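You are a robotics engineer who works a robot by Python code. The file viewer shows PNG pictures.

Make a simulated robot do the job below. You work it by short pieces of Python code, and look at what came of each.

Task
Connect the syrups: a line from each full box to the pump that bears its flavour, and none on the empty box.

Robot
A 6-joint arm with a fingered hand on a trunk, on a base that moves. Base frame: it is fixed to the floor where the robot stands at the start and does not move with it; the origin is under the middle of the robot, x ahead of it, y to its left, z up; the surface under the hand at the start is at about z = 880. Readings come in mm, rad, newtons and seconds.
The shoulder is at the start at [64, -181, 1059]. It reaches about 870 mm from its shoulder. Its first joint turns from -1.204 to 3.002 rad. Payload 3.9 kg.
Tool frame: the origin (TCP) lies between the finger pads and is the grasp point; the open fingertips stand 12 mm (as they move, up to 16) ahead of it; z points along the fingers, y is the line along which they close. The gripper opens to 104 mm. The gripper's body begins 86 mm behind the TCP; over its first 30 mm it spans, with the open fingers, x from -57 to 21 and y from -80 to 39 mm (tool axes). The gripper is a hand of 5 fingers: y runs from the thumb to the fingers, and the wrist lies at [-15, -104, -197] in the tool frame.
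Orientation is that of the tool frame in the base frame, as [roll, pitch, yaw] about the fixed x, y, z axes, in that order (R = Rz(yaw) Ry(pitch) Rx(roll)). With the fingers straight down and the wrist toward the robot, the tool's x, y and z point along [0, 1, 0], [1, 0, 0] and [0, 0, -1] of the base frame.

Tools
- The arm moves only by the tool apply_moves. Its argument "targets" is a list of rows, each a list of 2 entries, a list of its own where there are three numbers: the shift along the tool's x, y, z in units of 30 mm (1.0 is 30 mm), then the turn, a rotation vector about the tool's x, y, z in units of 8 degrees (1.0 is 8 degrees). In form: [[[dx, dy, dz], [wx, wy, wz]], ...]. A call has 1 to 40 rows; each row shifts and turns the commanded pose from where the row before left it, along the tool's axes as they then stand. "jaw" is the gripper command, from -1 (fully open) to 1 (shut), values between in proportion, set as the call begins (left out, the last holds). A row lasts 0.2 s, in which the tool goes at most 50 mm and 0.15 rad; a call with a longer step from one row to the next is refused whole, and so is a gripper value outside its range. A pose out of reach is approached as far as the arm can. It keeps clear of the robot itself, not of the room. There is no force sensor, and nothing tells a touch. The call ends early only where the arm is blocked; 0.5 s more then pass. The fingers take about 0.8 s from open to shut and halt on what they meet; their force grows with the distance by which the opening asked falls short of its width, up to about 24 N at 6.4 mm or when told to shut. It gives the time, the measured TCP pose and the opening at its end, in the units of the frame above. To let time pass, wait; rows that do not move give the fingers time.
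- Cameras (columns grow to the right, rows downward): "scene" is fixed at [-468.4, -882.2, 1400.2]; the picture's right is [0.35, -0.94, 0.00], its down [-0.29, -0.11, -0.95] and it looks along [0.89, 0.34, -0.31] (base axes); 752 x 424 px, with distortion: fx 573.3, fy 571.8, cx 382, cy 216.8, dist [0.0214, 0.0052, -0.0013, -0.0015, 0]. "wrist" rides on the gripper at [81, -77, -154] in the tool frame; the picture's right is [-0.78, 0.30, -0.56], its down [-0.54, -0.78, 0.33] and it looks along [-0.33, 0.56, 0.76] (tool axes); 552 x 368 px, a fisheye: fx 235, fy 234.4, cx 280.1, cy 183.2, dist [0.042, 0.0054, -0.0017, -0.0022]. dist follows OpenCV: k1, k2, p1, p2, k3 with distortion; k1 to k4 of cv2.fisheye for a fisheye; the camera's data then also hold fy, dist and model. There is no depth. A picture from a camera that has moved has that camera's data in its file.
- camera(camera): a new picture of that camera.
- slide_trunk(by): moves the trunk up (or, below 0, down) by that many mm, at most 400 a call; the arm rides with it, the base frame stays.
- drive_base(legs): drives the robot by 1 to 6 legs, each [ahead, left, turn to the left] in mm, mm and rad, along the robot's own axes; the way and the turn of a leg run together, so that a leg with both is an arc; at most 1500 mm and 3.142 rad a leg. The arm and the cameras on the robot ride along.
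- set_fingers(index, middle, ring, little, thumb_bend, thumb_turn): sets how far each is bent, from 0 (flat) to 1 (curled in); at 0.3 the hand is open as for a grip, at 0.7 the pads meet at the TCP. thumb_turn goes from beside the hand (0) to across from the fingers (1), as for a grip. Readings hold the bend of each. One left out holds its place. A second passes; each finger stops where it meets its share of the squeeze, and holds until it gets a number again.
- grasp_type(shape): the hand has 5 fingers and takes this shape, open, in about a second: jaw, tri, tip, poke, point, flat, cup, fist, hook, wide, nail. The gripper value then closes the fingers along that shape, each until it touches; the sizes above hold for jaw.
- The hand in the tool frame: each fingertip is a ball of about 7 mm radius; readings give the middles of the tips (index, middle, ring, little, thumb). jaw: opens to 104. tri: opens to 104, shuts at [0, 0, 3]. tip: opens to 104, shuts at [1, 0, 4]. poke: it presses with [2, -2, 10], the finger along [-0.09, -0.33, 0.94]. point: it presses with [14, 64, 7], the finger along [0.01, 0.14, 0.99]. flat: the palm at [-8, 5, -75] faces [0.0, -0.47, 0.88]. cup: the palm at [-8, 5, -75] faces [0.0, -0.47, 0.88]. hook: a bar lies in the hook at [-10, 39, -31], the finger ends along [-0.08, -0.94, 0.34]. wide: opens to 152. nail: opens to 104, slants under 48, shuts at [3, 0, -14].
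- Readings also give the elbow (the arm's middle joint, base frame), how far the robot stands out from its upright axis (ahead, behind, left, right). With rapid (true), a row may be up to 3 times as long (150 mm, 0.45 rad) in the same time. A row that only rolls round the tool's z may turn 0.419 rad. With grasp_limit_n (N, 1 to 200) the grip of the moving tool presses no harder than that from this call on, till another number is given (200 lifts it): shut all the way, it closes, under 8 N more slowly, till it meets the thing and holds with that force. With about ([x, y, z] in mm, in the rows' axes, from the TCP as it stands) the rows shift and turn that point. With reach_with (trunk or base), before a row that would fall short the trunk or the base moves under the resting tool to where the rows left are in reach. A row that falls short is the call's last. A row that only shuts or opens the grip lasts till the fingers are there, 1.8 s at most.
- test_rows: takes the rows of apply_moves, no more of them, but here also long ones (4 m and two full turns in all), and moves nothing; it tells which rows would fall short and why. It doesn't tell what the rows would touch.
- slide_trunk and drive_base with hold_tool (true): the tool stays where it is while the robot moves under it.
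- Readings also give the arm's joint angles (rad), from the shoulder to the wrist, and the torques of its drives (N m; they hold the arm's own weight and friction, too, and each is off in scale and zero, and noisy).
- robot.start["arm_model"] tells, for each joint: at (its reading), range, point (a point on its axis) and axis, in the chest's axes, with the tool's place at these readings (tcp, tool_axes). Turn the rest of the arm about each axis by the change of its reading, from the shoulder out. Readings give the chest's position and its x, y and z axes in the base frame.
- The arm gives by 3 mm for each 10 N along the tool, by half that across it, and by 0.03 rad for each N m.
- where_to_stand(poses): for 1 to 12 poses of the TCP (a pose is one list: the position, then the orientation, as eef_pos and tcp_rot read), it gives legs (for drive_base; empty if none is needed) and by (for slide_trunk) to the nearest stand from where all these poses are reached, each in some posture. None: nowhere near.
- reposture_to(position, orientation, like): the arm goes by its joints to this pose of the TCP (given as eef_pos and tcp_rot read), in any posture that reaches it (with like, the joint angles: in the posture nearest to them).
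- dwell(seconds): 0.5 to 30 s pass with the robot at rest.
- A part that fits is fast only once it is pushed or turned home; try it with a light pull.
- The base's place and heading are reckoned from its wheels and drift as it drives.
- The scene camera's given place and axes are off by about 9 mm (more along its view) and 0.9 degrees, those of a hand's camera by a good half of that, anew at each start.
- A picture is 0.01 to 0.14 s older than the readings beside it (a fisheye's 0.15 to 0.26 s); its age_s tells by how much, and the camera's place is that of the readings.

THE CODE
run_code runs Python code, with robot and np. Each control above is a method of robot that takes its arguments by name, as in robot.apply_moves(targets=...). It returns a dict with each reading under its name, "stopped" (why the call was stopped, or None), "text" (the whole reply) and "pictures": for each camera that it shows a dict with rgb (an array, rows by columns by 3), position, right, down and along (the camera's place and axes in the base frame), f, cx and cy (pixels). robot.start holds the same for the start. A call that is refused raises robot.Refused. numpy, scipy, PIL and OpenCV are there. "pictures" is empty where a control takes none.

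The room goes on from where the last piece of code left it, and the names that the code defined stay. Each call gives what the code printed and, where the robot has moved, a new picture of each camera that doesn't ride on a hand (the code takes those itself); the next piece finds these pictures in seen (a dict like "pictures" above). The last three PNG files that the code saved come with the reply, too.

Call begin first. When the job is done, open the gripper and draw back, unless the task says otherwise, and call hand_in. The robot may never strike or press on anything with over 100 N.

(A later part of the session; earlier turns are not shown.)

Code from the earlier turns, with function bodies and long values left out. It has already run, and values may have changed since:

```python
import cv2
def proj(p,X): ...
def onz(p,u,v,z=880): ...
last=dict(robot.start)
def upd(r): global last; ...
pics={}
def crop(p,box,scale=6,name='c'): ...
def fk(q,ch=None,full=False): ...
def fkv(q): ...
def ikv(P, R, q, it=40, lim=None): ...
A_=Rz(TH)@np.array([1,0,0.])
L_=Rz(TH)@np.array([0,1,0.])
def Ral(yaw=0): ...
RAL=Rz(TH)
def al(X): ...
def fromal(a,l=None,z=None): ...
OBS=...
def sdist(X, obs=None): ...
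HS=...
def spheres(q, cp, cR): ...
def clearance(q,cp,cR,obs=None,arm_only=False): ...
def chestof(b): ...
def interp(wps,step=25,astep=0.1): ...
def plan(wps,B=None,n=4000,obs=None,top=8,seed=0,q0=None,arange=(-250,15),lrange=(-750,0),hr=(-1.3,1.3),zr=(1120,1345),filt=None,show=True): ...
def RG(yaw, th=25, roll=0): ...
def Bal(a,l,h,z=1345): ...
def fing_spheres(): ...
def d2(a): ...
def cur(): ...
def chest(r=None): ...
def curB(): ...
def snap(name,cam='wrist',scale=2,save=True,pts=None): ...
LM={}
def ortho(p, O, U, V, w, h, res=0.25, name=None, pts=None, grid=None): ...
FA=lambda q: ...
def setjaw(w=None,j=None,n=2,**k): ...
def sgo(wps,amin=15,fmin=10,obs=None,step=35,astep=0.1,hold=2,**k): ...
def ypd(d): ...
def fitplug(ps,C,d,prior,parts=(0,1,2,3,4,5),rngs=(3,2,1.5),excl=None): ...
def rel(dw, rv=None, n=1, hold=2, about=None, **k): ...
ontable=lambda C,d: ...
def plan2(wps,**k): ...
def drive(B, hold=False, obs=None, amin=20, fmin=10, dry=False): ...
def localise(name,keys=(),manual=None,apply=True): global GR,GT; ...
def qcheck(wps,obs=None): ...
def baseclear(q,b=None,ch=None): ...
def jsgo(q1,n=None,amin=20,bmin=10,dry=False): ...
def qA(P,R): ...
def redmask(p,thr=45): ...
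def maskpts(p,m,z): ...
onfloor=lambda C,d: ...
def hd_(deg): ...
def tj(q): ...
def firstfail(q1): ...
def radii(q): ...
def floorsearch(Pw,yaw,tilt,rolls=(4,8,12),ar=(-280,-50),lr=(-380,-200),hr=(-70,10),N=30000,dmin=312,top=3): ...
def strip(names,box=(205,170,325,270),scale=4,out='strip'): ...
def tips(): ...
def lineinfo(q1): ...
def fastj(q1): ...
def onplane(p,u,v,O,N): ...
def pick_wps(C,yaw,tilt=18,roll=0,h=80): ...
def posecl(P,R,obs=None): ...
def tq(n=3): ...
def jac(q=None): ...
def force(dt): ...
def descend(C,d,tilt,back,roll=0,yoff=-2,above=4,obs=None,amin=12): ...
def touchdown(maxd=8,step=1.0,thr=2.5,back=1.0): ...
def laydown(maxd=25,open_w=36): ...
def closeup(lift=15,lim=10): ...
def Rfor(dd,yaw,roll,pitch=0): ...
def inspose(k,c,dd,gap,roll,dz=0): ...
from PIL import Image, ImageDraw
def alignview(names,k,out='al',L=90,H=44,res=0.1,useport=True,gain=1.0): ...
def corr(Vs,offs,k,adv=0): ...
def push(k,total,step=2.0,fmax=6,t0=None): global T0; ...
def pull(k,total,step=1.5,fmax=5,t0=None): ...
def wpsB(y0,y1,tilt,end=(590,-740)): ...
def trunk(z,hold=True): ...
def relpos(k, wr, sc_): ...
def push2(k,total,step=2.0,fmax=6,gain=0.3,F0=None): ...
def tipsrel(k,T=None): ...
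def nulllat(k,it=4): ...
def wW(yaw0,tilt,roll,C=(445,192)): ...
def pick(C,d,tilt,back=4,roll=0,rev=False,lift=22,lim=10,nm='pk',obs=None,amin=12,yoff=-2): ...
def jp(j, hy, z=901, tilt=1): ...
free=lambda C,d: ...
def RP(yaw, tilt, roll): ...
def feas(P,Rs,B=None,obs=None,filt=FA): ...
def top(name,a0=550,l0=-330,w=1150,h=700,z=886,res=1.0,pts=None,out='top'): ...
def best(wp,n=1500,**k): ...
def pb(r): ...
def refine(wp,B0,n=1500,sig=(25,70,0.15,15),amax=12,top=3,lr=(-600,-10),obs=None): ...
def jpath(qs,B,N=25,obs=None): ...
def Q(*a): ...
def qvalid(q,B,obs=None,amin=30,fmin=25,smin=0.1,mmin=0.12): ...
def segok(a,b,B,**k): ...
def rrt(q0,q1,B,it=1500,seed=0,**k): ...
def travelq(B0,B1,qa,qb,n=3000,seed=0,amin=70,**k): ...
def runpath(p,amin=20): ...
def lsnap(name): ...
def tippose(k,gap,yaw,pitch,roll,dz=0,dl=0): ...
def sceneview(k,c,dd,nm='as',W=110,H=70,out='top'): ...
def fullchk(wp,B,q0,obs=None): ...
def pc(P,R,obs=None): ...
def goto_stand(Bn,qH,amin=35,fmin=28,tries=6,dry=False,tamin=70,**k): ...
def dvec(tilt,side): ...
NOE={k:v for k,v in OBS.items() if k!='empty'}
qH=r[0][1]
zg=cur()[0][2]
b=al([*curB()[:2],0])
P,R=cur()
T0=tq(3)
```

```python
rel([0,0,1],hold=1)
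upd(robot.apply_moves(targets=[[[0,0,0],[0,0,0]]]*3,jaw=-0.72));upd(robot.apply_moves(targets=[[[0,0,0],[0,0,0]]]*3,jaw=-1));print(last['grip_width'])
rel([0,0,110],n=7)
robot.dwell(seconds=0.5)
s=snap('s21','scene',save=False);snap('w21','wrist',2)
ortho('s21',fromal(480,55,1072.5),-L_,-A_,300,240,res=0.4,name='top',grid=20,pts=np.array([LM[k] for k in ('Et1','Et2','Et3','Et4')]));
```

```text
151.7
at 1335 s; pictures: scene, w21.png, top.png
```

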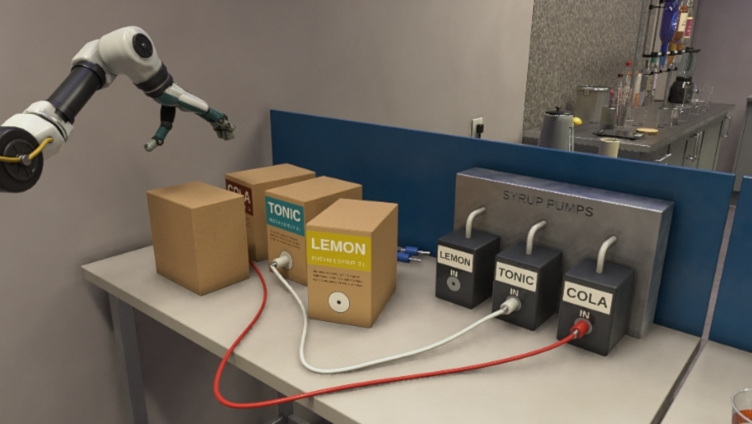

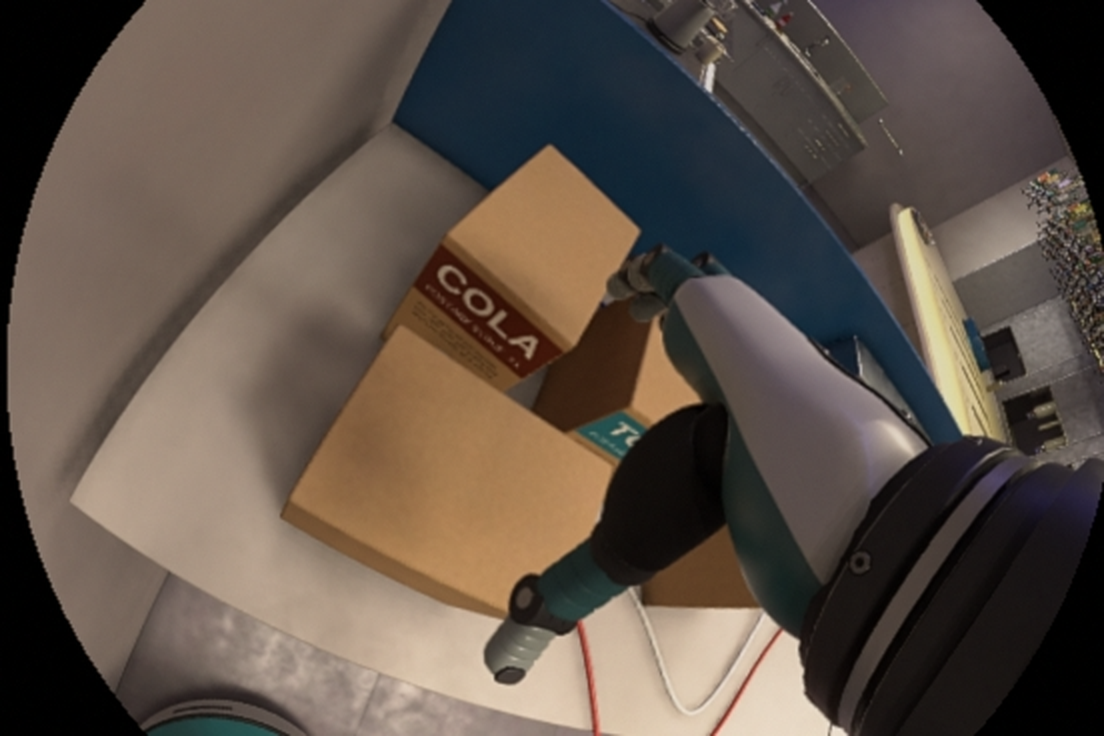

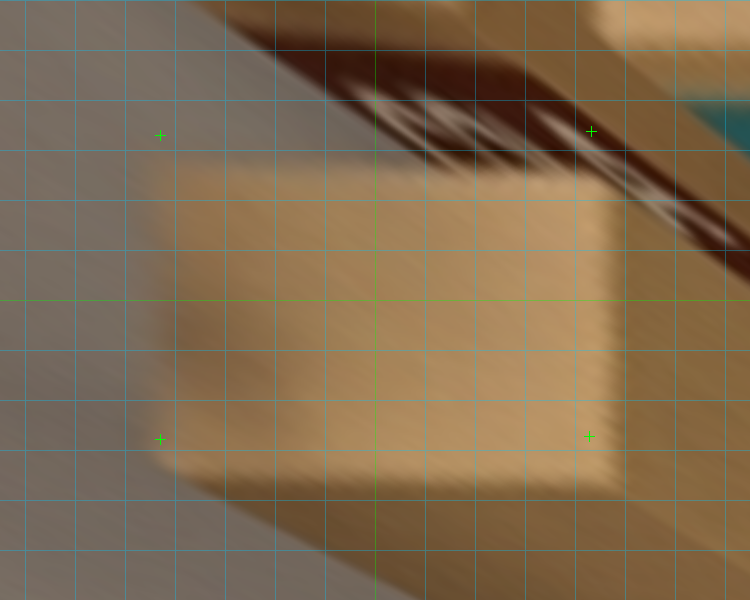

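```python
OBS['empty']=(np.array([469.,53,977]),np.array([86.,61,95]),90)
OBS['part']=(np.array([914.,-838,992.5]),np.array([16.,1162,192.5]),0)
r=upd(robot.grasp_type(shape='tri'));setjaw(36,n=4,grasp_limit_n=10)
p=pics['blueA']
B2,db2,e=fitplug([p],fromal(828,-225,893),Ral(-78)[:,0],ontable,rngs=(4,3,2,1.5));print(al(B2),ypd(db2),e)
B1,db1,e=fitplug([p],fromal(873,-215,893),Ral(-65)[:,0],ontable,rngs=(4,3,2,1.5));print(al(B1),ypd(db1),e)
def hc(P,R,obs=None):
    F=fing_spheres();S=np.vstack([HS,F[5:]]);X=S[:,:3]@R.T+P;d=sdist(X[None],obs)
    o={k:(float((v[0]-S[:,3]).min()),int((v[0]-S[:,3]).argmin())) for k,v in d.items() if k not in('table','apron')}
    k=min(o,key=lambda k:o[k][0]);return o[k][0],k,o[k][1]
res=[]
for yaw in range(80,150,5):
  for tilt in (-20,-15,-10,-5,0,5,10,15,20):
    for roll in (-10,-5,0,5,10,15):
        res.append((*hc(B2+[0,0,1],RG(yaw,tilt,roll)),yaw,tilt,roll))
res.sort(key=lambda r:-r[0])
for yaw in range(80,150,10):
    print([(round(r[0]),)+r[1:] for r in res if r[3]==yaw][:2],'| flat',[(round(r[0]),)+r[1:] for r in res if r[3]==yaw and abs(r[4])<=10 and abs(r[5])<=5][:2])
```

```text
jaw w 38.6 [9.1, 26.8, 3.5] [-8.6, 25.3, 3.9] [-0.1, -27.5, 2.4]
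[ 828.2 -225.1  892.5] (-73.7, -0.1) 0.24
[ 873.  -214.8  892.4] (-65.6, -0.1) 0.25
[(6, 'lemon', 0, 80, 15, 10), (4, 'part', 4, 80, 10, 10)] | flat [(-1, 'tonic', 6, 80, -5, 5), (-2, 'tonic', 6, 80, 0, 5)]
[(0, 'part', 4, 90, 20, 10), (-1, 'part', 4, 90, 15, 10)] | flat [(-8, 'tonic', 5, 90, 10, 5), (-16, 'tonic', 5, 90, 5, 5)]
[(0, 'part', 4, 100, 10, 5), (-1, 'part', 4, 100, 15, 5)] | flat [(0, 'part', 4, 100, 10, 5), (-11, 'tonic', 5, 100, 5, 0)]
[(1, 'lemon', 0, 110, 20, -5), (-1, 'part', 4, 110, 15, 0)] | flat [(-2, 'part', 4, 110, 5, 5), (-4, 'part', 4, 110, 10, 5)]
[(5, 'part', 4, 120, 15, -10), (1, 'part', 4, 120, 5, 0)] | flat [(1, 'part', 4, 120, 5, 0), (-1, 'part', 4, 120, 0, 5)]
[(4, 'part', 4, 130, 5, -5), (4, 'part', 4, 130, 0, 0)] | flat [(4, 'part', 4, 130, 5, -5), (4, 'part', 4, 130, 0, 0)]
[(9, 'part', 4, 140, -10, 5), (8, 'lemon', 0, 140, -5, 0)] | flat [(9, 'part', 4, 140, -10, 5), (8, 'lemon', 0, 140, -5, 0)]
at 1338 s; pictures: scene
```

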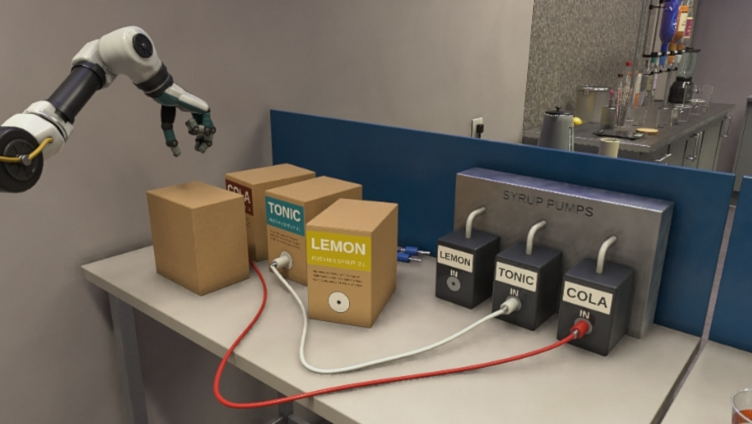

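```python
snap('s22','scene',save=False);P,R=cur();p=pics['s22']
los=R.T@(P-p['position']);print(los/np.linalg.norm(los))
im=ortho(p,P+R@np.array([-15,-70,-130.]),R[:,1],R[:,2],360,340,0.35,grid=20)
for h in HS:
    o=p['position'];X=P+R@h[:3];N=R[:,0];O=P+R@np.array([-15,-70,-130.]);d_=X-o;Y=o+d_*((O-o)@N)/(d_@N)-O
    cv2.circle(im,(int((Y@R[:,1]+180)/0.35),int((Y@R[:,2]+170)/0.35)),int(h[3]/0.35),(255,0,0),1)
Image.fromarray(im).save('top.png')
p=pics['blueA']
for uv in [(20,446),(130,458),(240,470),(330,475),(440,476),(457,476),(465,545),(484,545)]: print(uv,al(onz(p,*d2(uv),882.5)))
crop(p,(100,215,260,330),7,'c1')
```

```text
[0.8 0.5 0.2]
(20, 446) [884.6 167.6 882.5]
(130, 458) [892.2   7.9 882.5]
(240, 470) [ 893.6 -125.   882.5]
(330, 475) [ 896.6 -224.6  882.5]
(440, 476) [ 902.5 -345.8  882.5]
(457, 476) [ 903.3 -365.2  882.5]
(465, 545) [ 824.  -370.5  882.5]
(484, 545) [ 823.8 -391.4  882.5]
at 1338 s; pictures: top.png, c1.png
```

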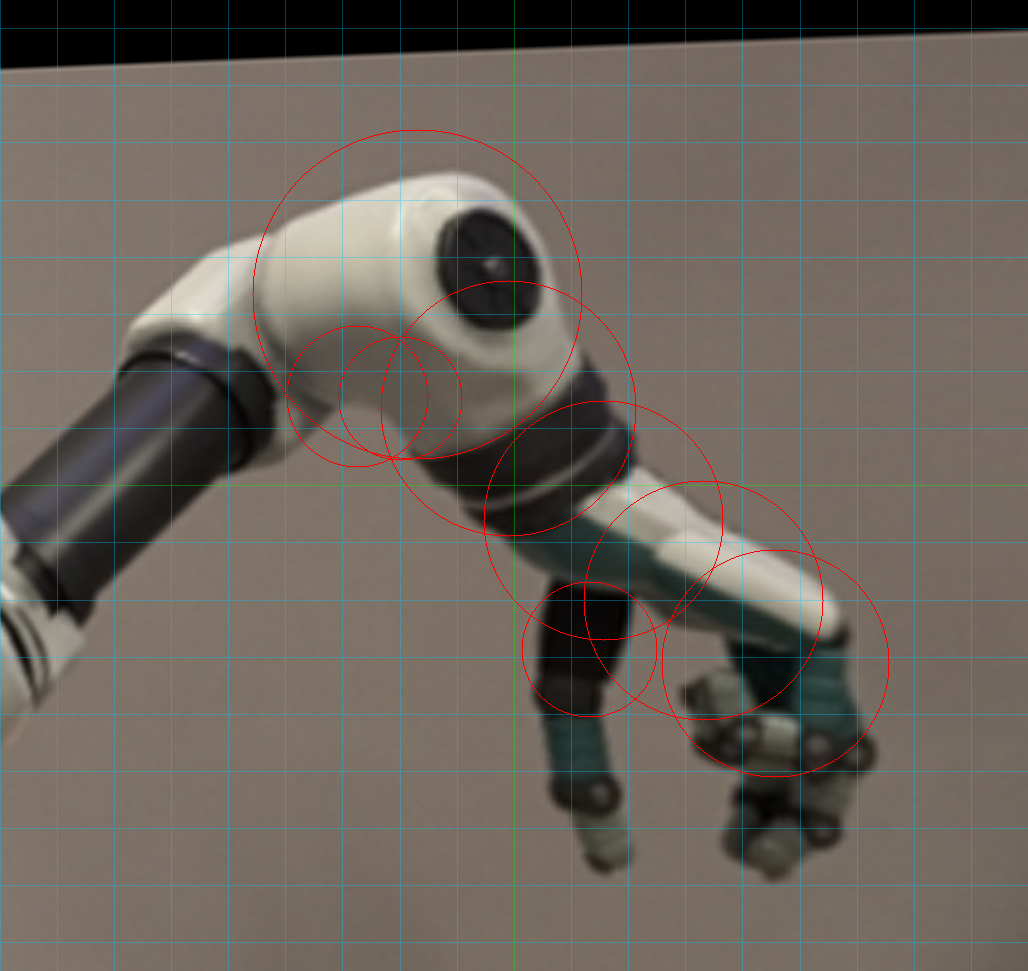

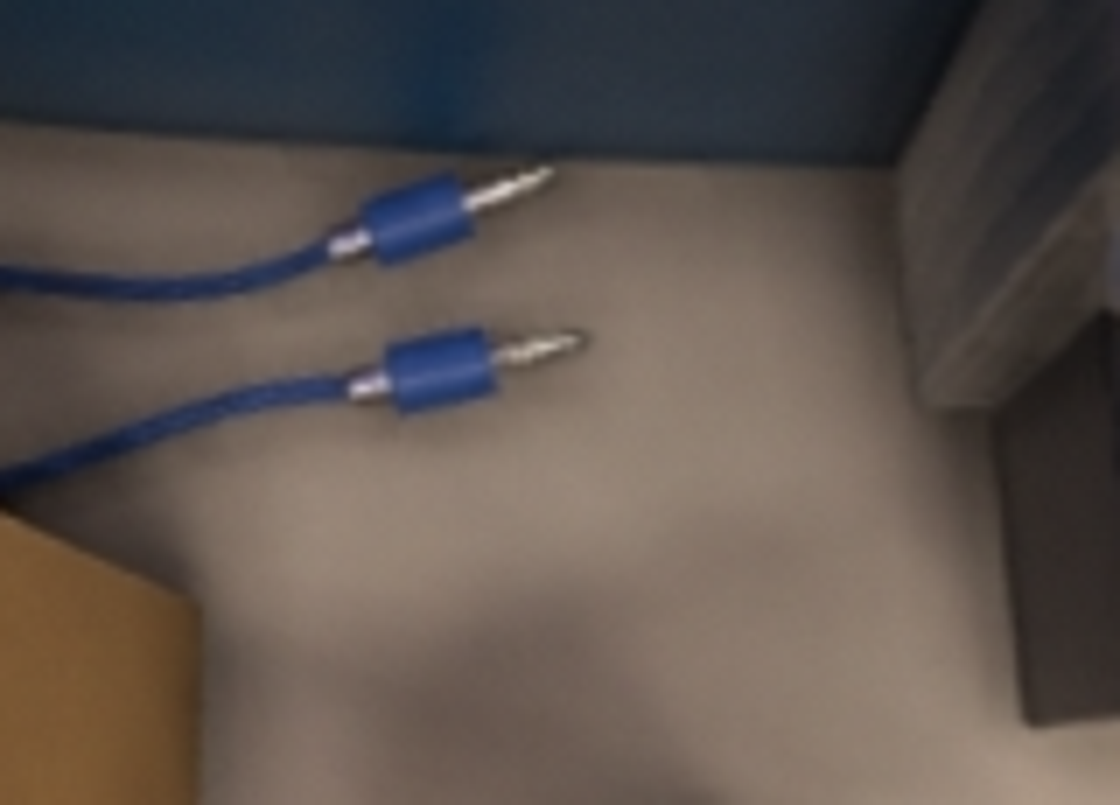

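```python
OBS['plate']=(np.array([853.,-572.5,1005]),np.array([30.,202.5,125]),0);OBS['part']=(np.array([915.,-838,992.5]),np.array([16.,1162,192.5]),0)
res=[]
for yaw in (125,135,145,155):
  for tilt in (-12,-6,0,6):
    for roll in (-6,0,6):
        R=RG(yaw,tilt,roll);P=B2+[0,0,1]-db2*2-A_*2
        h=hc(P,R)
        if h[0]<2:continue
        r=best([(P+[0,0,90],R),(P,R)],n=1200,lrange=(-650,-10))
        if r: 
            print(yaw,tilt,roll,'hand',round(h[0]),h[1:],pb(r));fullchk([(P,R)],r[0],r[2]);res.append((yaw,tilt,roll,r))
```

```text
125 6 0 hand 3 ('part', 4) sc 0.03 base [  15. -429.] h 0.90 z 1155 q [ 0.36  1.21  1.26  1.02 -1.07  0.39]
   full {'table': 35, 'part': 3, 'tonic': 31, 'lemon': -11, 'pumps': 17, 'tubes': 35, 'plate': 27}
135 -12 6 hand 6 ('tonic', 5) sc -0.17 base [ -27. -319.] h 0.95 z 1286 q [ 0.38  1.04  0.74  0.87 -0.9  -0.25]
   full {'table': 37, 'part': 12, 'tonic': 6, 'lemon': -22}
135 -6 6 hand 7 ('part', 4) sc -0.22 base [   9. -546.] h 1.26 z 1261 q [ 0.65  1.06  0.45  0.76 -0.92 -0.13]
   full {'table': 36, 'part': 7, 'tonic': 15, 'lemon': -20}
135 0 0 hand 7 ('part', 4) sc -0.08 base [  15. -453.] h 1.00 z 1276 q [ 0.4   0.99  0.89  0.9  -0.89 -0.01]
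   full {'table': 37, 'part': 7, 'tonic': 37, 'lemon': -18, 'pumps': 40, 'plate': 28}
135 0 6 hand 2 ('part', 4) sc -0.09 base [  15. -488.] h 1.12 z 1252 q [ 0.45  1.08  0.78  0.95 -1.01 -0.02]
   full {'table': 35, 'part': 2, 'tonic': 25, 'lemon': -17, 'plate': 31}
135 6 -6 hand 7 ('part', 4) sc 0.25 base [  15. -511.] h 1.08 z 1282 q [ 0.38  1.01  0.79  1.07 -0.73 -0.05]
   full {'table': 37, 'part': 7, 'lemon': 1, 'pumps': 22, 'tubes': 29, 'plate': 10}
135 6 0 hand 2 ('part', 4) sc 0.13 base [  15. -415.] h 0.91 z 1224 q [ 0.42  1.07  1.02  1.08 -1.01 -0.02]
   full {'table': 35, 'part': 2, 'tonic': 49, 'lemon': -5, 'pumps': 24, 'tubes': 30, 'plate': 8}
145 -12 6 hand 15 ('lemon', 0) sc -0.12 base [ -27. -319.] h 0.95 z 1286 q [ 0.44  1.05  0.66  1.01 -0.91 -0.55]
   full {'table': 37, 'part': 15, 'tonic': 28, 'lemon': -20}
145 -6 0 hand 10 ('lemon', 0) sc -0.06 base [  15. -430.] h 0.97 z 1238 q [ 0.27  1.11  1.09  1.03 -0.92 -0.11]
   full {'table': 38, 'part': 13, 'tonic': 48, 'lemon': -16, 'pumps': 35, 'tubes': 46, 'plate': 31}
145 -6 6 hand 10 ('part', 4) sc -0.12 base [  15. -488.] h 1.12 z 1252 q [ 0.43  1.08  0.81  0.96 -1.01 -0.21]
   full {'table': 36, 'part': 9, 'tonic': 35, 'lemon': -20, 'plate': 37}
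145 0 -6 hand 5 ('lemon', 5) sc 0.33 base [  15. -547.] h 1.09 z 1203 q [ 0.46  1.11  0.95  1.05 -0.9  -0.12]
   full {'table': 39, 'part': 12, 'lemon': 5, 'pumps': 10, 'tubes': 20, 'plate': 9}
145 0 0 hand 8 ('part', 4) sc 0.16 base [  15. -496.] h 1.06 z 1204 q [ 0.41  1.16  0.97  1.13 -1.   -0.14]
   full {'table': 37, 'part': 7, 'lemon': -3, 'pumps': 25, 'tubes': 28, 'plate': 11}
145 0 6 hand 4 ('part', 4) sc 0.06 base [  15. -467.] h 1.05 z 1171 q [ 0.42  1.25  0.99  1.2  -1.15 -0.14]
   full {'table': 35, 'part': 3, 'tonic': 43, 'lemon': -8, 'pumps': 38, 'tubes': 38, 'plate': 19}
155 -12 6 hand 6 ('lemon', 5) sc -0.14 base [  15. -488.] h 1.12 z 1252 q [ 0.35  1.11  0.89  1.   -0.97 -0.36]
   full {'table': 37, 'part': 19, 'lemon': -21, 'plate': 41}
155 -6 0 hand 5 ('lemon', 5) sc 0.14 base [  15. -496.] h 1.06 z 1204 q [ 0.4   1.16  0.98  1.15 -1.   -0.34]
   full {'table': 38, 'part': 15, 'lemon': -4, 'pumps': 27, 'tubes': 29, 'plate': 13}
155 -6 6 hand 13 ('part', 4) sc -0.01 base [  15. -488.] h 1.12 z 1252 q [ 0.54  1.08  0.69  1.04 -1.04 -0.51]
   full {'table': 36, 'part': 12, 'lemon': -13, 'plate': 24}
at 1338 s; pictures: none, as the robot has not moved
```

```python
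def best2(wp,n=2500,filt=None,**k):
    k.setdefault('arange',(-290,15));k.setdefault('lrange',(-650,-10))
    r=plan(wp,n=n,top=3,show=False,filt=filt,**k);out=None
    for b,q0,q1,sc in r:
        rs=np.random.RandomState(1);B=b+rs.normal(0,1,(200,4))*[50,60,0.15,30];Aal=np.c_[B[:,:2],np.zeros(200)]@RAL
        Aal[:,0]=Aal[:,0].clip(*k['arange']);Aal[:,1]=Aal[:,1].clip(*k['lrange']);B[:,:2]=(Aal@RAL.T)[:,:2];B[:,3]=B[:,3].clip(1120,1345);B[0]=b
        r2=plan(wp,B=B,n=200,q0=q0,top=1,show=False,filt=filt,obs=k.get('obs'))
        if r2 and (out is None or r2[0][3]>out[3]):out=r2[0]
    return out
for yaw,tilt,roll in [(80,0,5),(100,10,5),(120,5,0),(135,0,0),(145,-6,0),(160,0,-3),(180,0,-10)]:
    R=RG(yaw,tilt,roll);P=B2+[0,0,1]-db2*2-A_*2;h=hc(P,R)
    r=best2([(P+[0,0,90],R),(P,R)],n=6000)
    if r: print(yaw,tilt,roll,'hand',round(h[0]),h[1:],pb(r));fullchk([(P,R)],r[0],r[2])
```

```text
80 0 5 hand -5 ('tonic', 6) sc 0.42 base [  15. -249.] h 0.67 z 1168 q [-0.78  2.06  0.97 -1.18  0.67 -2.24]
   full {'table': 35, 'part': 10, 'tonic': -4, 'lemon': 13}
100 10 5 hand -1 ('tonic', 5) sc 0.21 base [  15. -502.] h 0.96 z 1131 q [-0.74  1.99  0.82 -0.8   0.61 -2.62]
   full {'table': 31, 'part': 3, 'tonic': -1, 'lemon': 1}
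120 5 0 hand 0 ('lemon', 0) sc 0.20 base [  15. -526.] h 1.01 z 1120 q [-0.51  1.94  1.24  1.69 -0.5   0.82]
   full {'table': 35, 'part': 4, 'tonic': 20, 'lemon': 0, 'plate': 39}
135 0 0 hand 7 ('part', 4) sc 0.34 base [  15. -437.] h 0.74 z 1120 q [-0.82  2.13  0.94 -0.16  0.48  2.5 ]
   full {'table': 37, 'part': 7, 'tonic': 37, 'lemon': 9, 'tubes': 39, 'plate': 28}
145 -6 0 hand 10 ('lemon', 0) sc 0.35 base [  15. -391.] h 0.78 z 1136 q [-0.71  1.95  0.99 -0.35  0.49  2.3 ]
   full {'table': 38, 'part': 13, 'tonic': 48, 'lemon': 8, 'tubes': 40, 'plate': 31}
160 0 -3 hand -17 ('plate', 0) sc -0.06 base [  15. -425.] h 0.90 z 1214 q [ 0.66  1.04  0.82  1.22 -1.14 -0.69]
   full {'table': 38, 'part': 11, 'lemon': -6, 'pumps': 21, 'tubes': 15, 'plate': -17}
at 1338 s; pictures: none, as the robot has not moved
```

```python
def overlay(name,out='ov',scale=3,box=None,rads=None):
    p=pics[name];cp,cR=chest();q=np.array(last['joint angles']);Pm,Rm=fk(q);dP=cur()[0]-Pm
    S,rad=spheres(q[None],cp[None],cR[None]);S=S[0]+dP
    pts=fkv(q[None])[2][0]@cR.T+cp+dP
    im=np.array(Image.fromarray(p['rgb']).resize((p['rgb'].shape[1]*scale,p['rgb'].shape[0]*scale),Image.BICUBIC))
    for X,r_ in zip(S,rad):
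        u=(proj(p,X)[0]+.5)*scale;cv2.circle(im,tuple(u.astype(int)),int(r_/np.linalg.norm(X-p['position'])*575*scale),(255,0,0),1)
    for i,X in enumerate(pts):
        u=(proj(p,X)[0]+.5)*scale;cv2.drawMarker(im,tuple(u.astype(int)),(0,255,0),cv2.MARKER_CROSS,11,1);cv2.putText(im,str(i),tuple(u.astype(int)+5),0,0.5,(0,255,0))
    if box:im=im[box[1]*scale:box[3]*scale,box[0]*scale:box[2]*scale]
    Image.fromarray(im).save(out+'.png')
overlay('s22',scale=4,box=(0,0,300,220))
for j in robot.start['arm_model']['joints'] if isinstance(robot.start['arm_model'],dict) and 'joints' in robot.start['arm_model'] else [robot.start['arm_model']]: print(j)
q=np.array(last['joint angles']);p_,R_,pts,axs=fkv(q[None]);print((pts[0]-p_[0])@R_[0]);print(axs[0]@R_[0])
```

```text
{'at': [0.96063, 2.45044, 0.0, 1.96995, 2.43648, -1.37026, 0.25464], 'range': [[-1.15192, 2.96706], [-0.40143, 2.56563], [0.0, 0.0], [0.03491, 2.51327], [-2.86234, 2.86234], [-2.00713, 2.00713], [-3.00197, 3.00197]], 'point': [[39.4, -108.0, 1.4], [39.4, -177.7, 1.6], [-23.4, -240.8, 45.6], [-152.7, -388.0, 172.8], [-88.4, -381.3, 251.1], [81.1, -389.6, 383.3], [122.6, -389.9, 347.1]], 'axis': [[-0.0007, -1.0, 0.0033], [-0.5728, -0.0023, -0.8197], [0.0, 0.0, 0.0], [-0.5219, 0.7721, 0.3626], [0.7734, 0.2491, 0.5829], [0.1643, -0.9669, 0.1952], [0.754, -0.0045, -0.6569]], 'slides': [False, False, False, False, False, False, False], 'tcp': [224.1, -375.8, 211.8], 'tool_axes': [[0.0012, 1.0, -0.0055], [0.9784, 0.0, 0.2069], [0.2069, -0.0057, -0.9784]]}
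[[-180.  -671.5 -196.1]
 [-239.2 -634.8 -195.3]
 [-198.4 -558.7 -146.3]
 [ -95.5 -368.4  -58. ]
 [ -47.3 -281.7  -79.8]
 [ -14.9 -104.4 -197.3]
 [ -15.   -71.3 -153.3]]
[[-0.9  0.5  0. ]
 [-0.3 -0.4  0.9]
 [ 0.   0.   0. ]
 [-0.9  0.5 -0. ]
 [ 0.4  0.8 -0.5]
 [-0.9  0.3 -0.3]
 [ 0.   0.6  0.8]]
at 1338 s; pictures: ov.png
```

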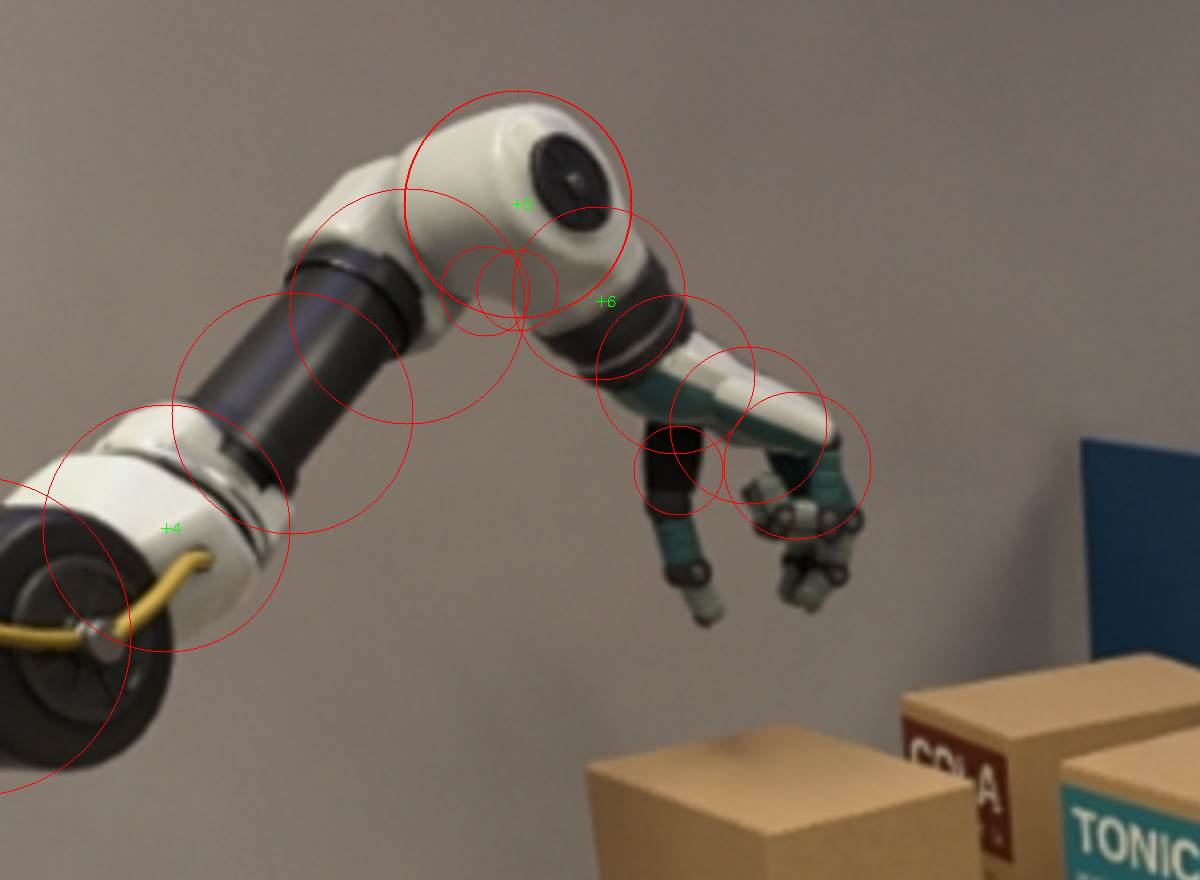

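```python
CAL=[]
def calsnap(nm):
    upd(robot.dwell(seconds=0.5));p=snap(nm,'scene',save=False);cp,cR=chest();q=np.array(last['joint angles']);dP=cur()[0]-fk(q)[0]
    p_,R_,pts,axs=fkv(q[None]);CAL.append((nm,pts[0]@cR.T+cp+dP,axs[0]@cR.T,cur()))
calsnap('k0')
qc=np.array(last['joint angles']);print(qc)
q1=Q(0.9,0.35,1.0,1.2,-0.9,0.3);jpath([qc,q1],curB())
q2=Q(0.75,0.55,0.9,1.7,0.9,0.3);jpath([q1,q2],curB())
q1=Q(0.85,0.5,1.0,1.2,-1.2,-0.5);jpath([qc,q1],curB())
```

```text
[ 1.1  0.1  0.   1.  -0.3 -1.5  0.4]
 seg {'empty': 57} f {'empty': 38} s 0.20 m 0.46 det -1.48 -0.9 end [ 488.  135. 1166.] zmin 1125.0
 seg {'lemon': 41, 'empty': 66} f {} s 0.01 m 0.75 det -0.9 0.72 end [ 591. -284. 1210.] zmin 1166.0
 seg {'empty': 22} f {'empty': -13} s 0.21 m 0.46 det -1.48 -0.96 end [ 469.   24. 1082.] zmin 1074.0
at 1339 s; pictures: scene
```

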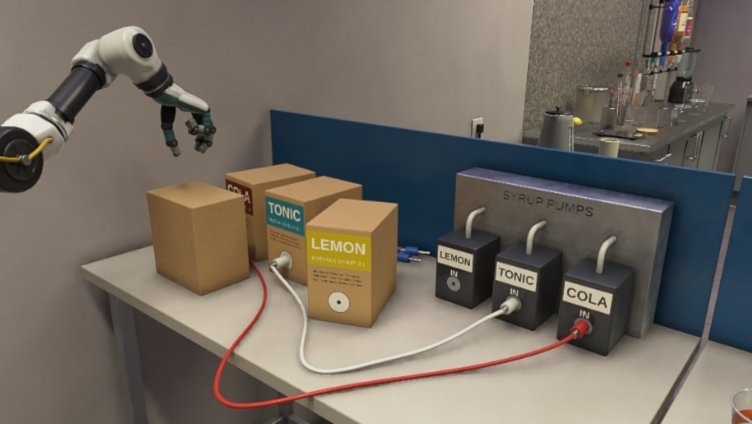

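```python
def armsph(pts,axs):
    # pts,axs (n,7,3) -> centres (n,k,3), radii
    W=pts[:,5];e5=axs[:,4];e6=axs[:,5];S=[];r=[]
    for s,rr in ((14,41),(-12,41),(-62,36)):S.append(W+e6*s);r.append(rr)
    A=W-e6*62;Bq=pts[:,4]+e5*55-e6*12
    for t,rr in ((0.2,34),(0.4,30),(0.6,30),(0.8,32),(1.0,44)):S.append(A*(1-t)+Bq*t);r.append(rr)
    S.append(pts[:,4]);r.append(56)
    return np.stack(S,1),np.array(r)
def ov2(name,q,half=95,scale=5):
    p=pics[name];P,R=p['tcp'];p_,R_,pts,axs=fkv(np.array(q)[None]);M=R@R_[0].T
    pw=(pts-p_[0])@M.T+P;aw=axs@M.T;S,r=armsph(pw,aw)
    im=np.array(Image.fromarray(p['rgb']).resize((p['rgb'].shape[1]*scale,p['rgb'].shape[0]*scale),Image.BICUBIC))
    for X,r_ in zip(S[0],r):
        u=(proj(p,X)[0]+.5)*scale;cv2.circle(im,tuple(u.astype(int)),int(r_/((X-p['position'])@p['along'])*573*scale),(255,0,0),1)
    for h in HS[1:]:
        X=P+R@h[:3];u=(proj(p,X)[0]+.5)*scale;cv2.circle(im,tuple(u.astype(int)),int(h[3]/((X-p['position'])@p['along'])*573*scale),(0,255,255),1)
    c=(proj(p,pw[0,5])[0]*scale).astype(int);im=np.pad(im,((half*scale,)*2,(half*scale,)*2,(0,0)))
    return im[c[1]+20*scale:c[1]+(2*half)*scale,c[0]:c[0]+2*half*scale]
a=[ov2('s22',CAL[0][3] and last['joint angles']),ov2('s5',Q(0.32,0.78,1.84,0.48,-1.42,-0.16))]
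Image.fromarray(np.hstack(a)).save('ov.png')
a=[ov2('s6',Q(0.59,0.22,1.06,-0.39,-1.66,2.21)),ov2('s4',Q(0.92,-0.06,1.82,-0.7,-1.66,-0.99))]
Image.fromarray(np.hstack(a)).save('ov2.png')
```

```text
Traceback (most recent call last):
  File "code318", line 22, in <module>
    Image.fromarray(np.hstack(a)).save('ov2.png')
                    ~~~~~~~~~^^^
ValueError: all the input array dimensions except for the concatenation axis must match exactly, but along dimension 0, the array at index 0 has size 850 and the array at index 1 has size 0
at 1339 s; pictures: ov.png
```

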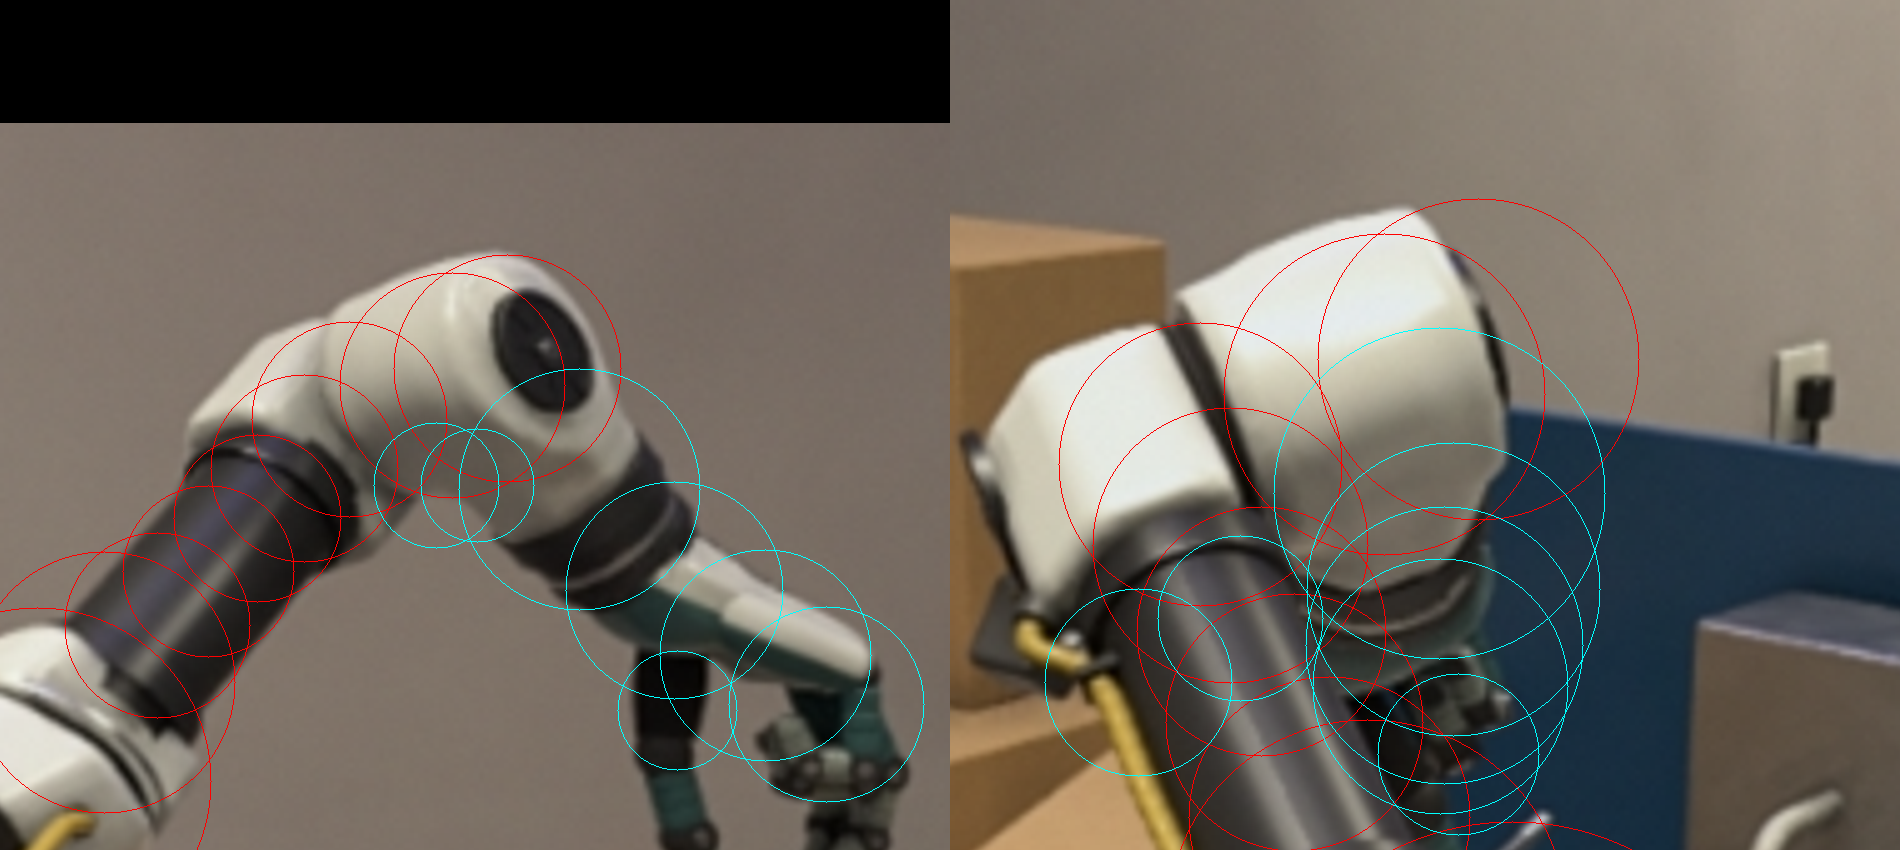

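```python
HS_old=HS.copy();spheres_old=spheres;clearance_old=clearance
HS=np.array([[-15,-104,-197,45],[-15,-72,-157,42],[-15,-52,-130,38]]
 +[[x,y,z,18] for x in (-40,-15,6) for y,z in ((-28,-110),(-2,-95))]
 +[[10,30,-76,13],[-10,32,-76,13],[-29,24,-77,13],[-46,12,-80,13],[10,52,-34,9],[-10,53,-34,9],[-29,22,-34,10],[-45,14,-42,11],[-38,-10,-52,14]]
 +[[5,-42,-85,20],[3,-44,-55,14],[82,-77,-153,23],[52,-77,-155,19]],float)
NA=3+9
def spheres(q,cp,cR):
    p,R,pts,axs=fkv(q);S=[];rad=[]
    for t in (0.3,0.65,1.0): S.append(pts[:,1]*(1-t)+pts[:,3]*t);rad.append(70)
    W=pts[:,5];e5=axs[:,4];e6=axs[:,5]
    for s,rr in ((4,44),(-25,42),(-62,38)):S.append(W+e6*s);rad.append(rr)
    A=W-e6*62;Bq=pts[:,4]+e5*55-e6*12
    for t,rr in ((0.2,35),(0.4,31),(0.6,31),(0.8,33),(1.0,45)):S.append(A*(1-t)+Bq*t);rad.append(rr)
    S.append(pts[:,4]);rad.append(58)
    for h in HS: S.append(p+R@h[:3]);rad.append(h[3])
    S=np.stack(S,1);S=np.einsum('nij,nkj->nki',cR,S)+cp[:,None]
    return S,np.array(rad)
def clearance(q,cp,cR,obs=None,arm_only=False):
    S,rad=spheres(q,cp,cR)
    if arm_only:S=S[:,:NA];rad=rad[:NA]
    d=sdist(S,obs);return {k:(v-rad).min(1)+(12 if k in('table','apron') and not arm_only else 0) for k,v in d.items()}
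def hc(P,R,obs=None):
    X=HS[:,:3]@R.T+P;d=sdist(X[None],obs)
    o={k:(float((v[0]-HS[:,3]).min()),int((v[0]-HS[:,3]).argmin())) for k,v in d.items() if k not in('table','apron')}
    k=min(o,key=lambda k:o[k][0]);return o[k][0],k,o[k][1]
def fullchk(wp,B,q0,obs=None):
    cp,cR=chestof(np.array(B)[None]);q=np.array(q0,float);qs=[]
    for P,R in interp(wp):
        qq,e=ikv((cR[0].T@(P-cp[0]))[None],(cR[0].T@R)[None],q[None],it=10);q=qq[0];qs.append(q)
    qs=np.array(qs);N=len(qs);S,rad=spheres(qs,np.tile(cp[0],(N,1)),np.tile(cR[0],(N,1,1)));d=sdist(S,obs)
    print('   full',{k:(int((v-rad).min()),int((v-rad).min(0).argmin())) for k,v in d.items() if (v-rad).min()<35 and k not in('table','apron')})
for yaw,tilt,roll in [(80,0,5),(90,8,5),(106,8,3),(120,5,0),(120,8,-5),(135,0,0),(135,6,-6),(145,0,-6)]:
    R=RG(yaw,tilt,roll);P=B2+[0,0,1]-db2*2-A_*2;h=hc(P,R)
    for nm,f in (('A',FA),('any',None)):
        r=best2([(P+[0,0,90],R),(P,R)],n=4000,filt=f)
        if r: print(yaw,tilt,roll,nm,'hand',round(h[0]),h[1:],pb(r));fullchk([(P,R)],r[0],r[2])
```

```text
80 0 5 A hand -2 ('tonic', 21) sc -0.05 base [  15. -153.] h 0.73 z 1342 q [ 0.16  0.94  0.94  0.51 -0.96  0.91]
   full {'part': (8, 25), 'tonic': (-16, 5), 'lemon': (-16, 7)}
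80 0 5 any hand -2 ('tonic', 21) sc 0.67 base [  15. -308.] h 0.79 z 1134 q [-0.5   1.94  1.02 -1.43  0.86 -2.14]
   full {'part': (8, 25), 'tonic': (-2, 33), 'lemon': (31, 3)}
90 8 5 A hand -14 ('tonic', 20) sc 0.37 base [ 15. -44.] h 0.58 z 1345 q [ 0.36  0.95  0.67  0.9  -0.79  0.25]
   full {'part': (8, 26), 'tonic': (-13, 32), 'lemon': (8, 7)}
90 8 5 any hand -14 ('tonic', 20) sc 0.49 base [  15. -319.] h 0.76 z 1147 q [-0.55  1.9   1.02 -1.23  0.64 -2.39]
   full {'part': (8, 26), 'tonic': (-13, 32), 'lemon': (15, 3)}
106 8 3 A hand 4 ('tonic', 20) sc 0.42 base [ 15. -99.] h 0.60 z 1343 q [ 0.39  0.94  0.68  1.05 -0.8  -0.08]
   full {'part': (7, 26), 'tonic': (4, 32), 'lemon': (12, 11)}
106 8 3 any hand 4 ('tonic', 20) sc 0.40 base [ 15. -10.] h 0.42 z 1120 q [-0.38  1.88  1.1   2.26 -0.64 -0.06]
   full {'part': (7, 26), 'tonic': (4, 32), 'lemon': (12, 12)}
120 5 0 A hand 12 ('part', 14) sc 0.37 base [ 15. -99.] h 0.60 z 1343 q [ 0.51  0.95  0.52  1.22 -0.83 -0.56]
   full {'part': (11, 26), 'tonic': (22, 32), 'lemon': (12, 12)}
120 5 0 any hand 12 ('part', 14) sc 0.42 base [  12. -282.] h 0.44 z 1120 q [-0.86  2.29  1.04  0.03  0.42  2.51]
   full {'part': (11, 26), 'tonic': (22, 32), 'lemon': (12, 12), 'pumps': (21, 5), 'tubes': (29, 5)}
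120 8 -5 A hand 3 ('lemon', 0) sc 0.24 base [  14. -141.] h 0.53 z 1343 q [ 0.64  0.82  0.52  1.15 -0.79 -0.58]
   full {'part': (13, 26), 'lemon': (2, 12)}
120 8 -5 any hand 3 ('lemon', 0) sc 0.27 base [ 15. -66.] h 0.55 z 1313 q [ 0.44  1.01  0.62  1.41 -0.84 -0.6 ]
   full {'part': (13, 26), 'lemon': (2, 12)}
135 0 0 A hand 19 ('part', 12) sc 0.44 base [   0. -209.] h 0.73 z 1327 q [ 0.53  0.95  0.57  1.17 -0.88 -0.66]
   full {'part': (19, 24), 'lemon': (15, 11)}
135 0 0 any hand 19 ('part', 12) sc 0.47 base [  15. -253.] h 0.54 z 1142 q [-0.83  2.06  1.03 -0.01  0.49  2.14]
   full {'part': (19, 24), 'lemon': (23, 12), 'pumps': (18, 5), 'tubes': (26, 5), 'plate': (29, 5)}
135 6 -6 A hand 18 ('lemon', 20) sc 0.15 base [  15. -289.] h 0.77 z 1293 q [ 0.23  1.04  0.97  1.33 -0.77 -0.31]
   full {'part': (19, 24), 'lemon': (-4, 11), 'plate': (21, 3)}
135 6 -6 any hand 18 ('lemon', 20) sc 0.13 base [   5. -322.] h 0.62 z 1180 q [ 0.78  0.97  0.65 -1.94  1.04  2.49]
   full {'part': (19, 24), 'lemon': (11, 11), 'pumps': (-4, 5), 'tubes': (-2, 6), 'plate': (7, 5)}
145 0 -6 A hand 7 ('lemon', 20) sc 0.42 base [  -1. -286.] h 0.84 z 1318 q [ 0.38  1.03  0.65  1.45 -0.82 -0.8 ]
   full {'part': (19, 28), 'lemon': (7, 32), 'plate': (20, 3)}
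145 0 -6 any hand 7 ('lemon', 20) sc 0.48 base [  15. -303.] h 0.90 z 1345 q [ 0.13  1.07  0.78  1.6  -0.67 -0.71]
   full {'part': (19, 28), 'lemon': (7, 32), 'plate': (20, 3)}
at 1339 s; pictures: none, as the robot has not moved
```

```python
for yaw,tilt,roll in [(125,2,0),(130,0,0),(130,0,2),(135,0,0)]:
    R=RG(yaw,tilt,roll);P=B2+[0,0,1]-db2*2-A_*1
    wp=[(P+[0,0,230],R),(P,R)]
    print(yaw,tilt,roll);r=refine(wp,Bal(10,-170,0.68,1335),n=500,sig=(15,70,0.1,20),amax=12,top=1)
    if r:fullchk(wp,r[0][0],r[0][1])
```

```text
125 2 0
a,l [  12.  -166.8] h 0.61 z 1345 | sc 0.45 s 0.07 m 0.53 cl 16 [ 0.4   1.23  1.21  1.16 -1.19 -0.01] [ 0.59  0.85  0.57  1.02 -0.83 -0.51]
   full {'part': (13, 26), 'tonic': (24, 32), 'lemon': (15, 12)}
130 0 0
a,l [   8.7 -193.7] h 0.65 z 1343 | sc 0.46 s 0.06 m 0.51 cl 17 [ 0.43  1.22  1.2   1.15 -1.21 -0.08] [ 0.61  0.85  0.55  1.02 -0.84 -0.59]
   full {'part': (16, 26), 'tonic': (29, 32), 'lemon': (16, 11)}
130 0 2
a,l [  12.  -208.6] h 0.66 z 1345 | sc 0.47 s 0.06 m 0.51 cl 18 [ 0.46  1.19  1.19  1.1  -1.26 -0.07] [ 0.62  0.84  0.55  0.97 -0.86 -0.54]
   full {'part': (15, 26), 'tonic': (26, 32), 'lemon': (17, 11)}
135 0 0
a,l [  12.  -242.1] h 0.71 z 1345 | sc 0.47 s 0.07 m 0.54 cl 17 [ 0.39  1.24  1.22  1.2  -1.18 -0.1 ] [ 0.58  0.86  0.58  1.05 -0.85 -0.61]
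   full {'part': (18, 24), 'lemon': (16, 11)}
at 1339 s; pictures: none, as the robot has not moved
```

```python
Bn=Bal(10,-205,0.66)
Rb=RG(130,0,1);Pb=B2+[0,0,1]-db2*2-A_*1
lift=[(Pb,Rb),(Pb+[0,0,110],Rb),(fromal(815,-232,1110),RP(130,-20,0)),(fromal(790,-260,1250),RP(130,-45,0)),(fromal(740,-330,1330),RP(135,-60,0))]
r=plan(lift,B=Bn,n=200,filt=FA,top=1);fullchk(lift,Bn,r[0][1])
r=plan(lift[2:0:-1],B=Bn,n=200,filt=FA,top=1);qH=r[0][1];print(qvalid(qH,Bn))
ok=goto_stand(Bn,qH,fmin=45)
lsnap('w23');
```

```text
none at step 11 of 22 [ 810.8 -236.7 1133.3]
Traceback (most recent call last):
  File "code321", line 4, in <module>
    r=plan(lift,B=Bn,n=200,filt=FA,top=1);fullchk(lift,Bn,r[0][1])
                                                          ~^^^
IndexError: list index out of range
at 1339 s; pictures: none, as the robot has not moved
```

```python
for P in [(826,-223,1000),(815,-230,1080),(790,-255,1150),(770,-280,1220),(740,-330,1300),(690,-380,1340)]:
    Rs=[RP(y,t,r_) for y,t,r_ in [(130,0,0),(130,-10,0),(130,-20,0),(130,-35,0),(130,-50,0),(130,-20,15),(130,-35,15),(130,-50,15),(130,-35,-15),(130,-50,-15),(110,-35,0),(150,-35,0)]]
    sc,qq=feas(fromal(*P),Rs,B=Bn);print(P,np.array2string(sc,precision=2,max_line_width=200))
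```

```text
(826, -223, 1000) [ 0.34  0.42  0.5  -0.29 -0.75  0.32 -0.05 -0.96 -0.28 -0.89 -0.29 -0.29]
(815, -230, 1080) [-1.   -1.    0.45  0.78  0.44  0.54  0.62  0.25 -1.    0.21  0.58 -1.  ]
(790, -255, 1150) [-1.   -1.   -1.   -1.   -1.    0.59  0.77  1.07 -1.   -1.    0.68 -1.  ]
(770, -280, 1220) [-1.   -1.   -1.   -1.   -1.   -1.   -1.    0.38 -1.   -1.   -1.   -1.  ]
(740, -330, 1300) [-1. -1. -1. -1. -1. -1. -1. -1. -1. -1. -1. -1.]
(690, -380, 1340) [-1. -1. -1. -1. -1. -1. -1. -1. -1. -1. -1. -1.]
at 1339 s; pictures: none, as the robot has not moved
```

```python
hovb=(fromal(815,-230,1075),RP(130,-25,8))
lift=[(Pb,Rb),(Pb+[0,0,85],RP(130,-3,1)),hovb]
r=plan(lift,B=Bn,n=200,filt=FA,top=1);fullchk(lift,Bn,r[0][1]);qH=r[0][2];print(qvalid(qH,Bn,smin=0.08))
ok=goto_stand(Bn,qH,fmin=45,smin=0.08) if False else None
qc=np.array(last['joint angles']);qs=travelq(curB(),Bn,qc,qH,n=6000,amin=60);print(len(qs))
for qT in qs[:6]:
    p1=rrt(qc,qT,curB(),amin=35,fmin=45,it=300);p2=rrt(qT,qH,Bn,amin=30,fmin=40,it=300,smin=0.08) if p1 else None
    if p1 and p2:print(qT.round(2));jpath(p1,curB());jpath(p2,Bn);break
```

```text
a,l [  10. -205.] h 0.66 z 1345 | sc 0.47 s 0.06 m 0.51 cl 18 [ 0.61  0.84  0.54  0.99 -0.84 -0.56] [ 0.34  1.02  1.37  0.52 -1.32  0.01]
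   full {'part': (15, 26), 'tonic': (26, 32), 'lemon': (17, 11)}
[ True]
861
[ 0.9  0.3  0.   1.3 -0.2 -1.5  0.8]
 seg {} f {} s 0.32 m 0.46 det -1.48 -1.36 end [ 499.  -71. 1151.] zmin 1151.0
 seg {'part': 40, 'lemon': 33, 'empty': 68} f {'part': 49, 'cola': 45, 'tonic': 40} s 0.27 m 0.55 det -1.36 -0.81 end [ 809. -121. 1134.] zmin 1125.0
 seg {'part': 32, 'tonic': 67, 'lemon': 43} f {'part': 40, 'tonic': 43} s 0.19 m 0.64 det -0.81 -0.57 end [ 815. -230. 1075.] zmin 1075.0
at 1339 s; pictures: none, as the robot has not moved
```

```python
ok=runpath(p1) and drive(Bn)
LMS=['pt','bl','pl','Ltfl','Ltfr','Ltbr','Ltbl','PLbl','Ttfl','Ttfr','Ttbl','Ttbr','b1','b2'];LM['b1']=B1;LM['b2']=B2
upd(robot.dwell(seconds=0.5));lsnap('w23');
```

```text
jchk {} s 0.32 m 0.46 det -1.48 -1.36 tcp end [ 496.8  -67.1 1148.6] zmin 1148.0
 at [ 500.2  -69.8 1147.5] [0.867, 0.3, 0.0, 1.269, -0.171, -1.464, 0.75] None []
 drive chk s 0.38 m 0.54 {} {} tcp end [ 724.6   87.4 1152.2] [ 0.87  0.3   1.27 -0.17 -1.46  0.75]
 base [  15.9 -209.2] 0.667 tcp [ 731.8   86.4 1147.7] stop None w 38.7
at 1344 s; pictures: scene, w23.png
```

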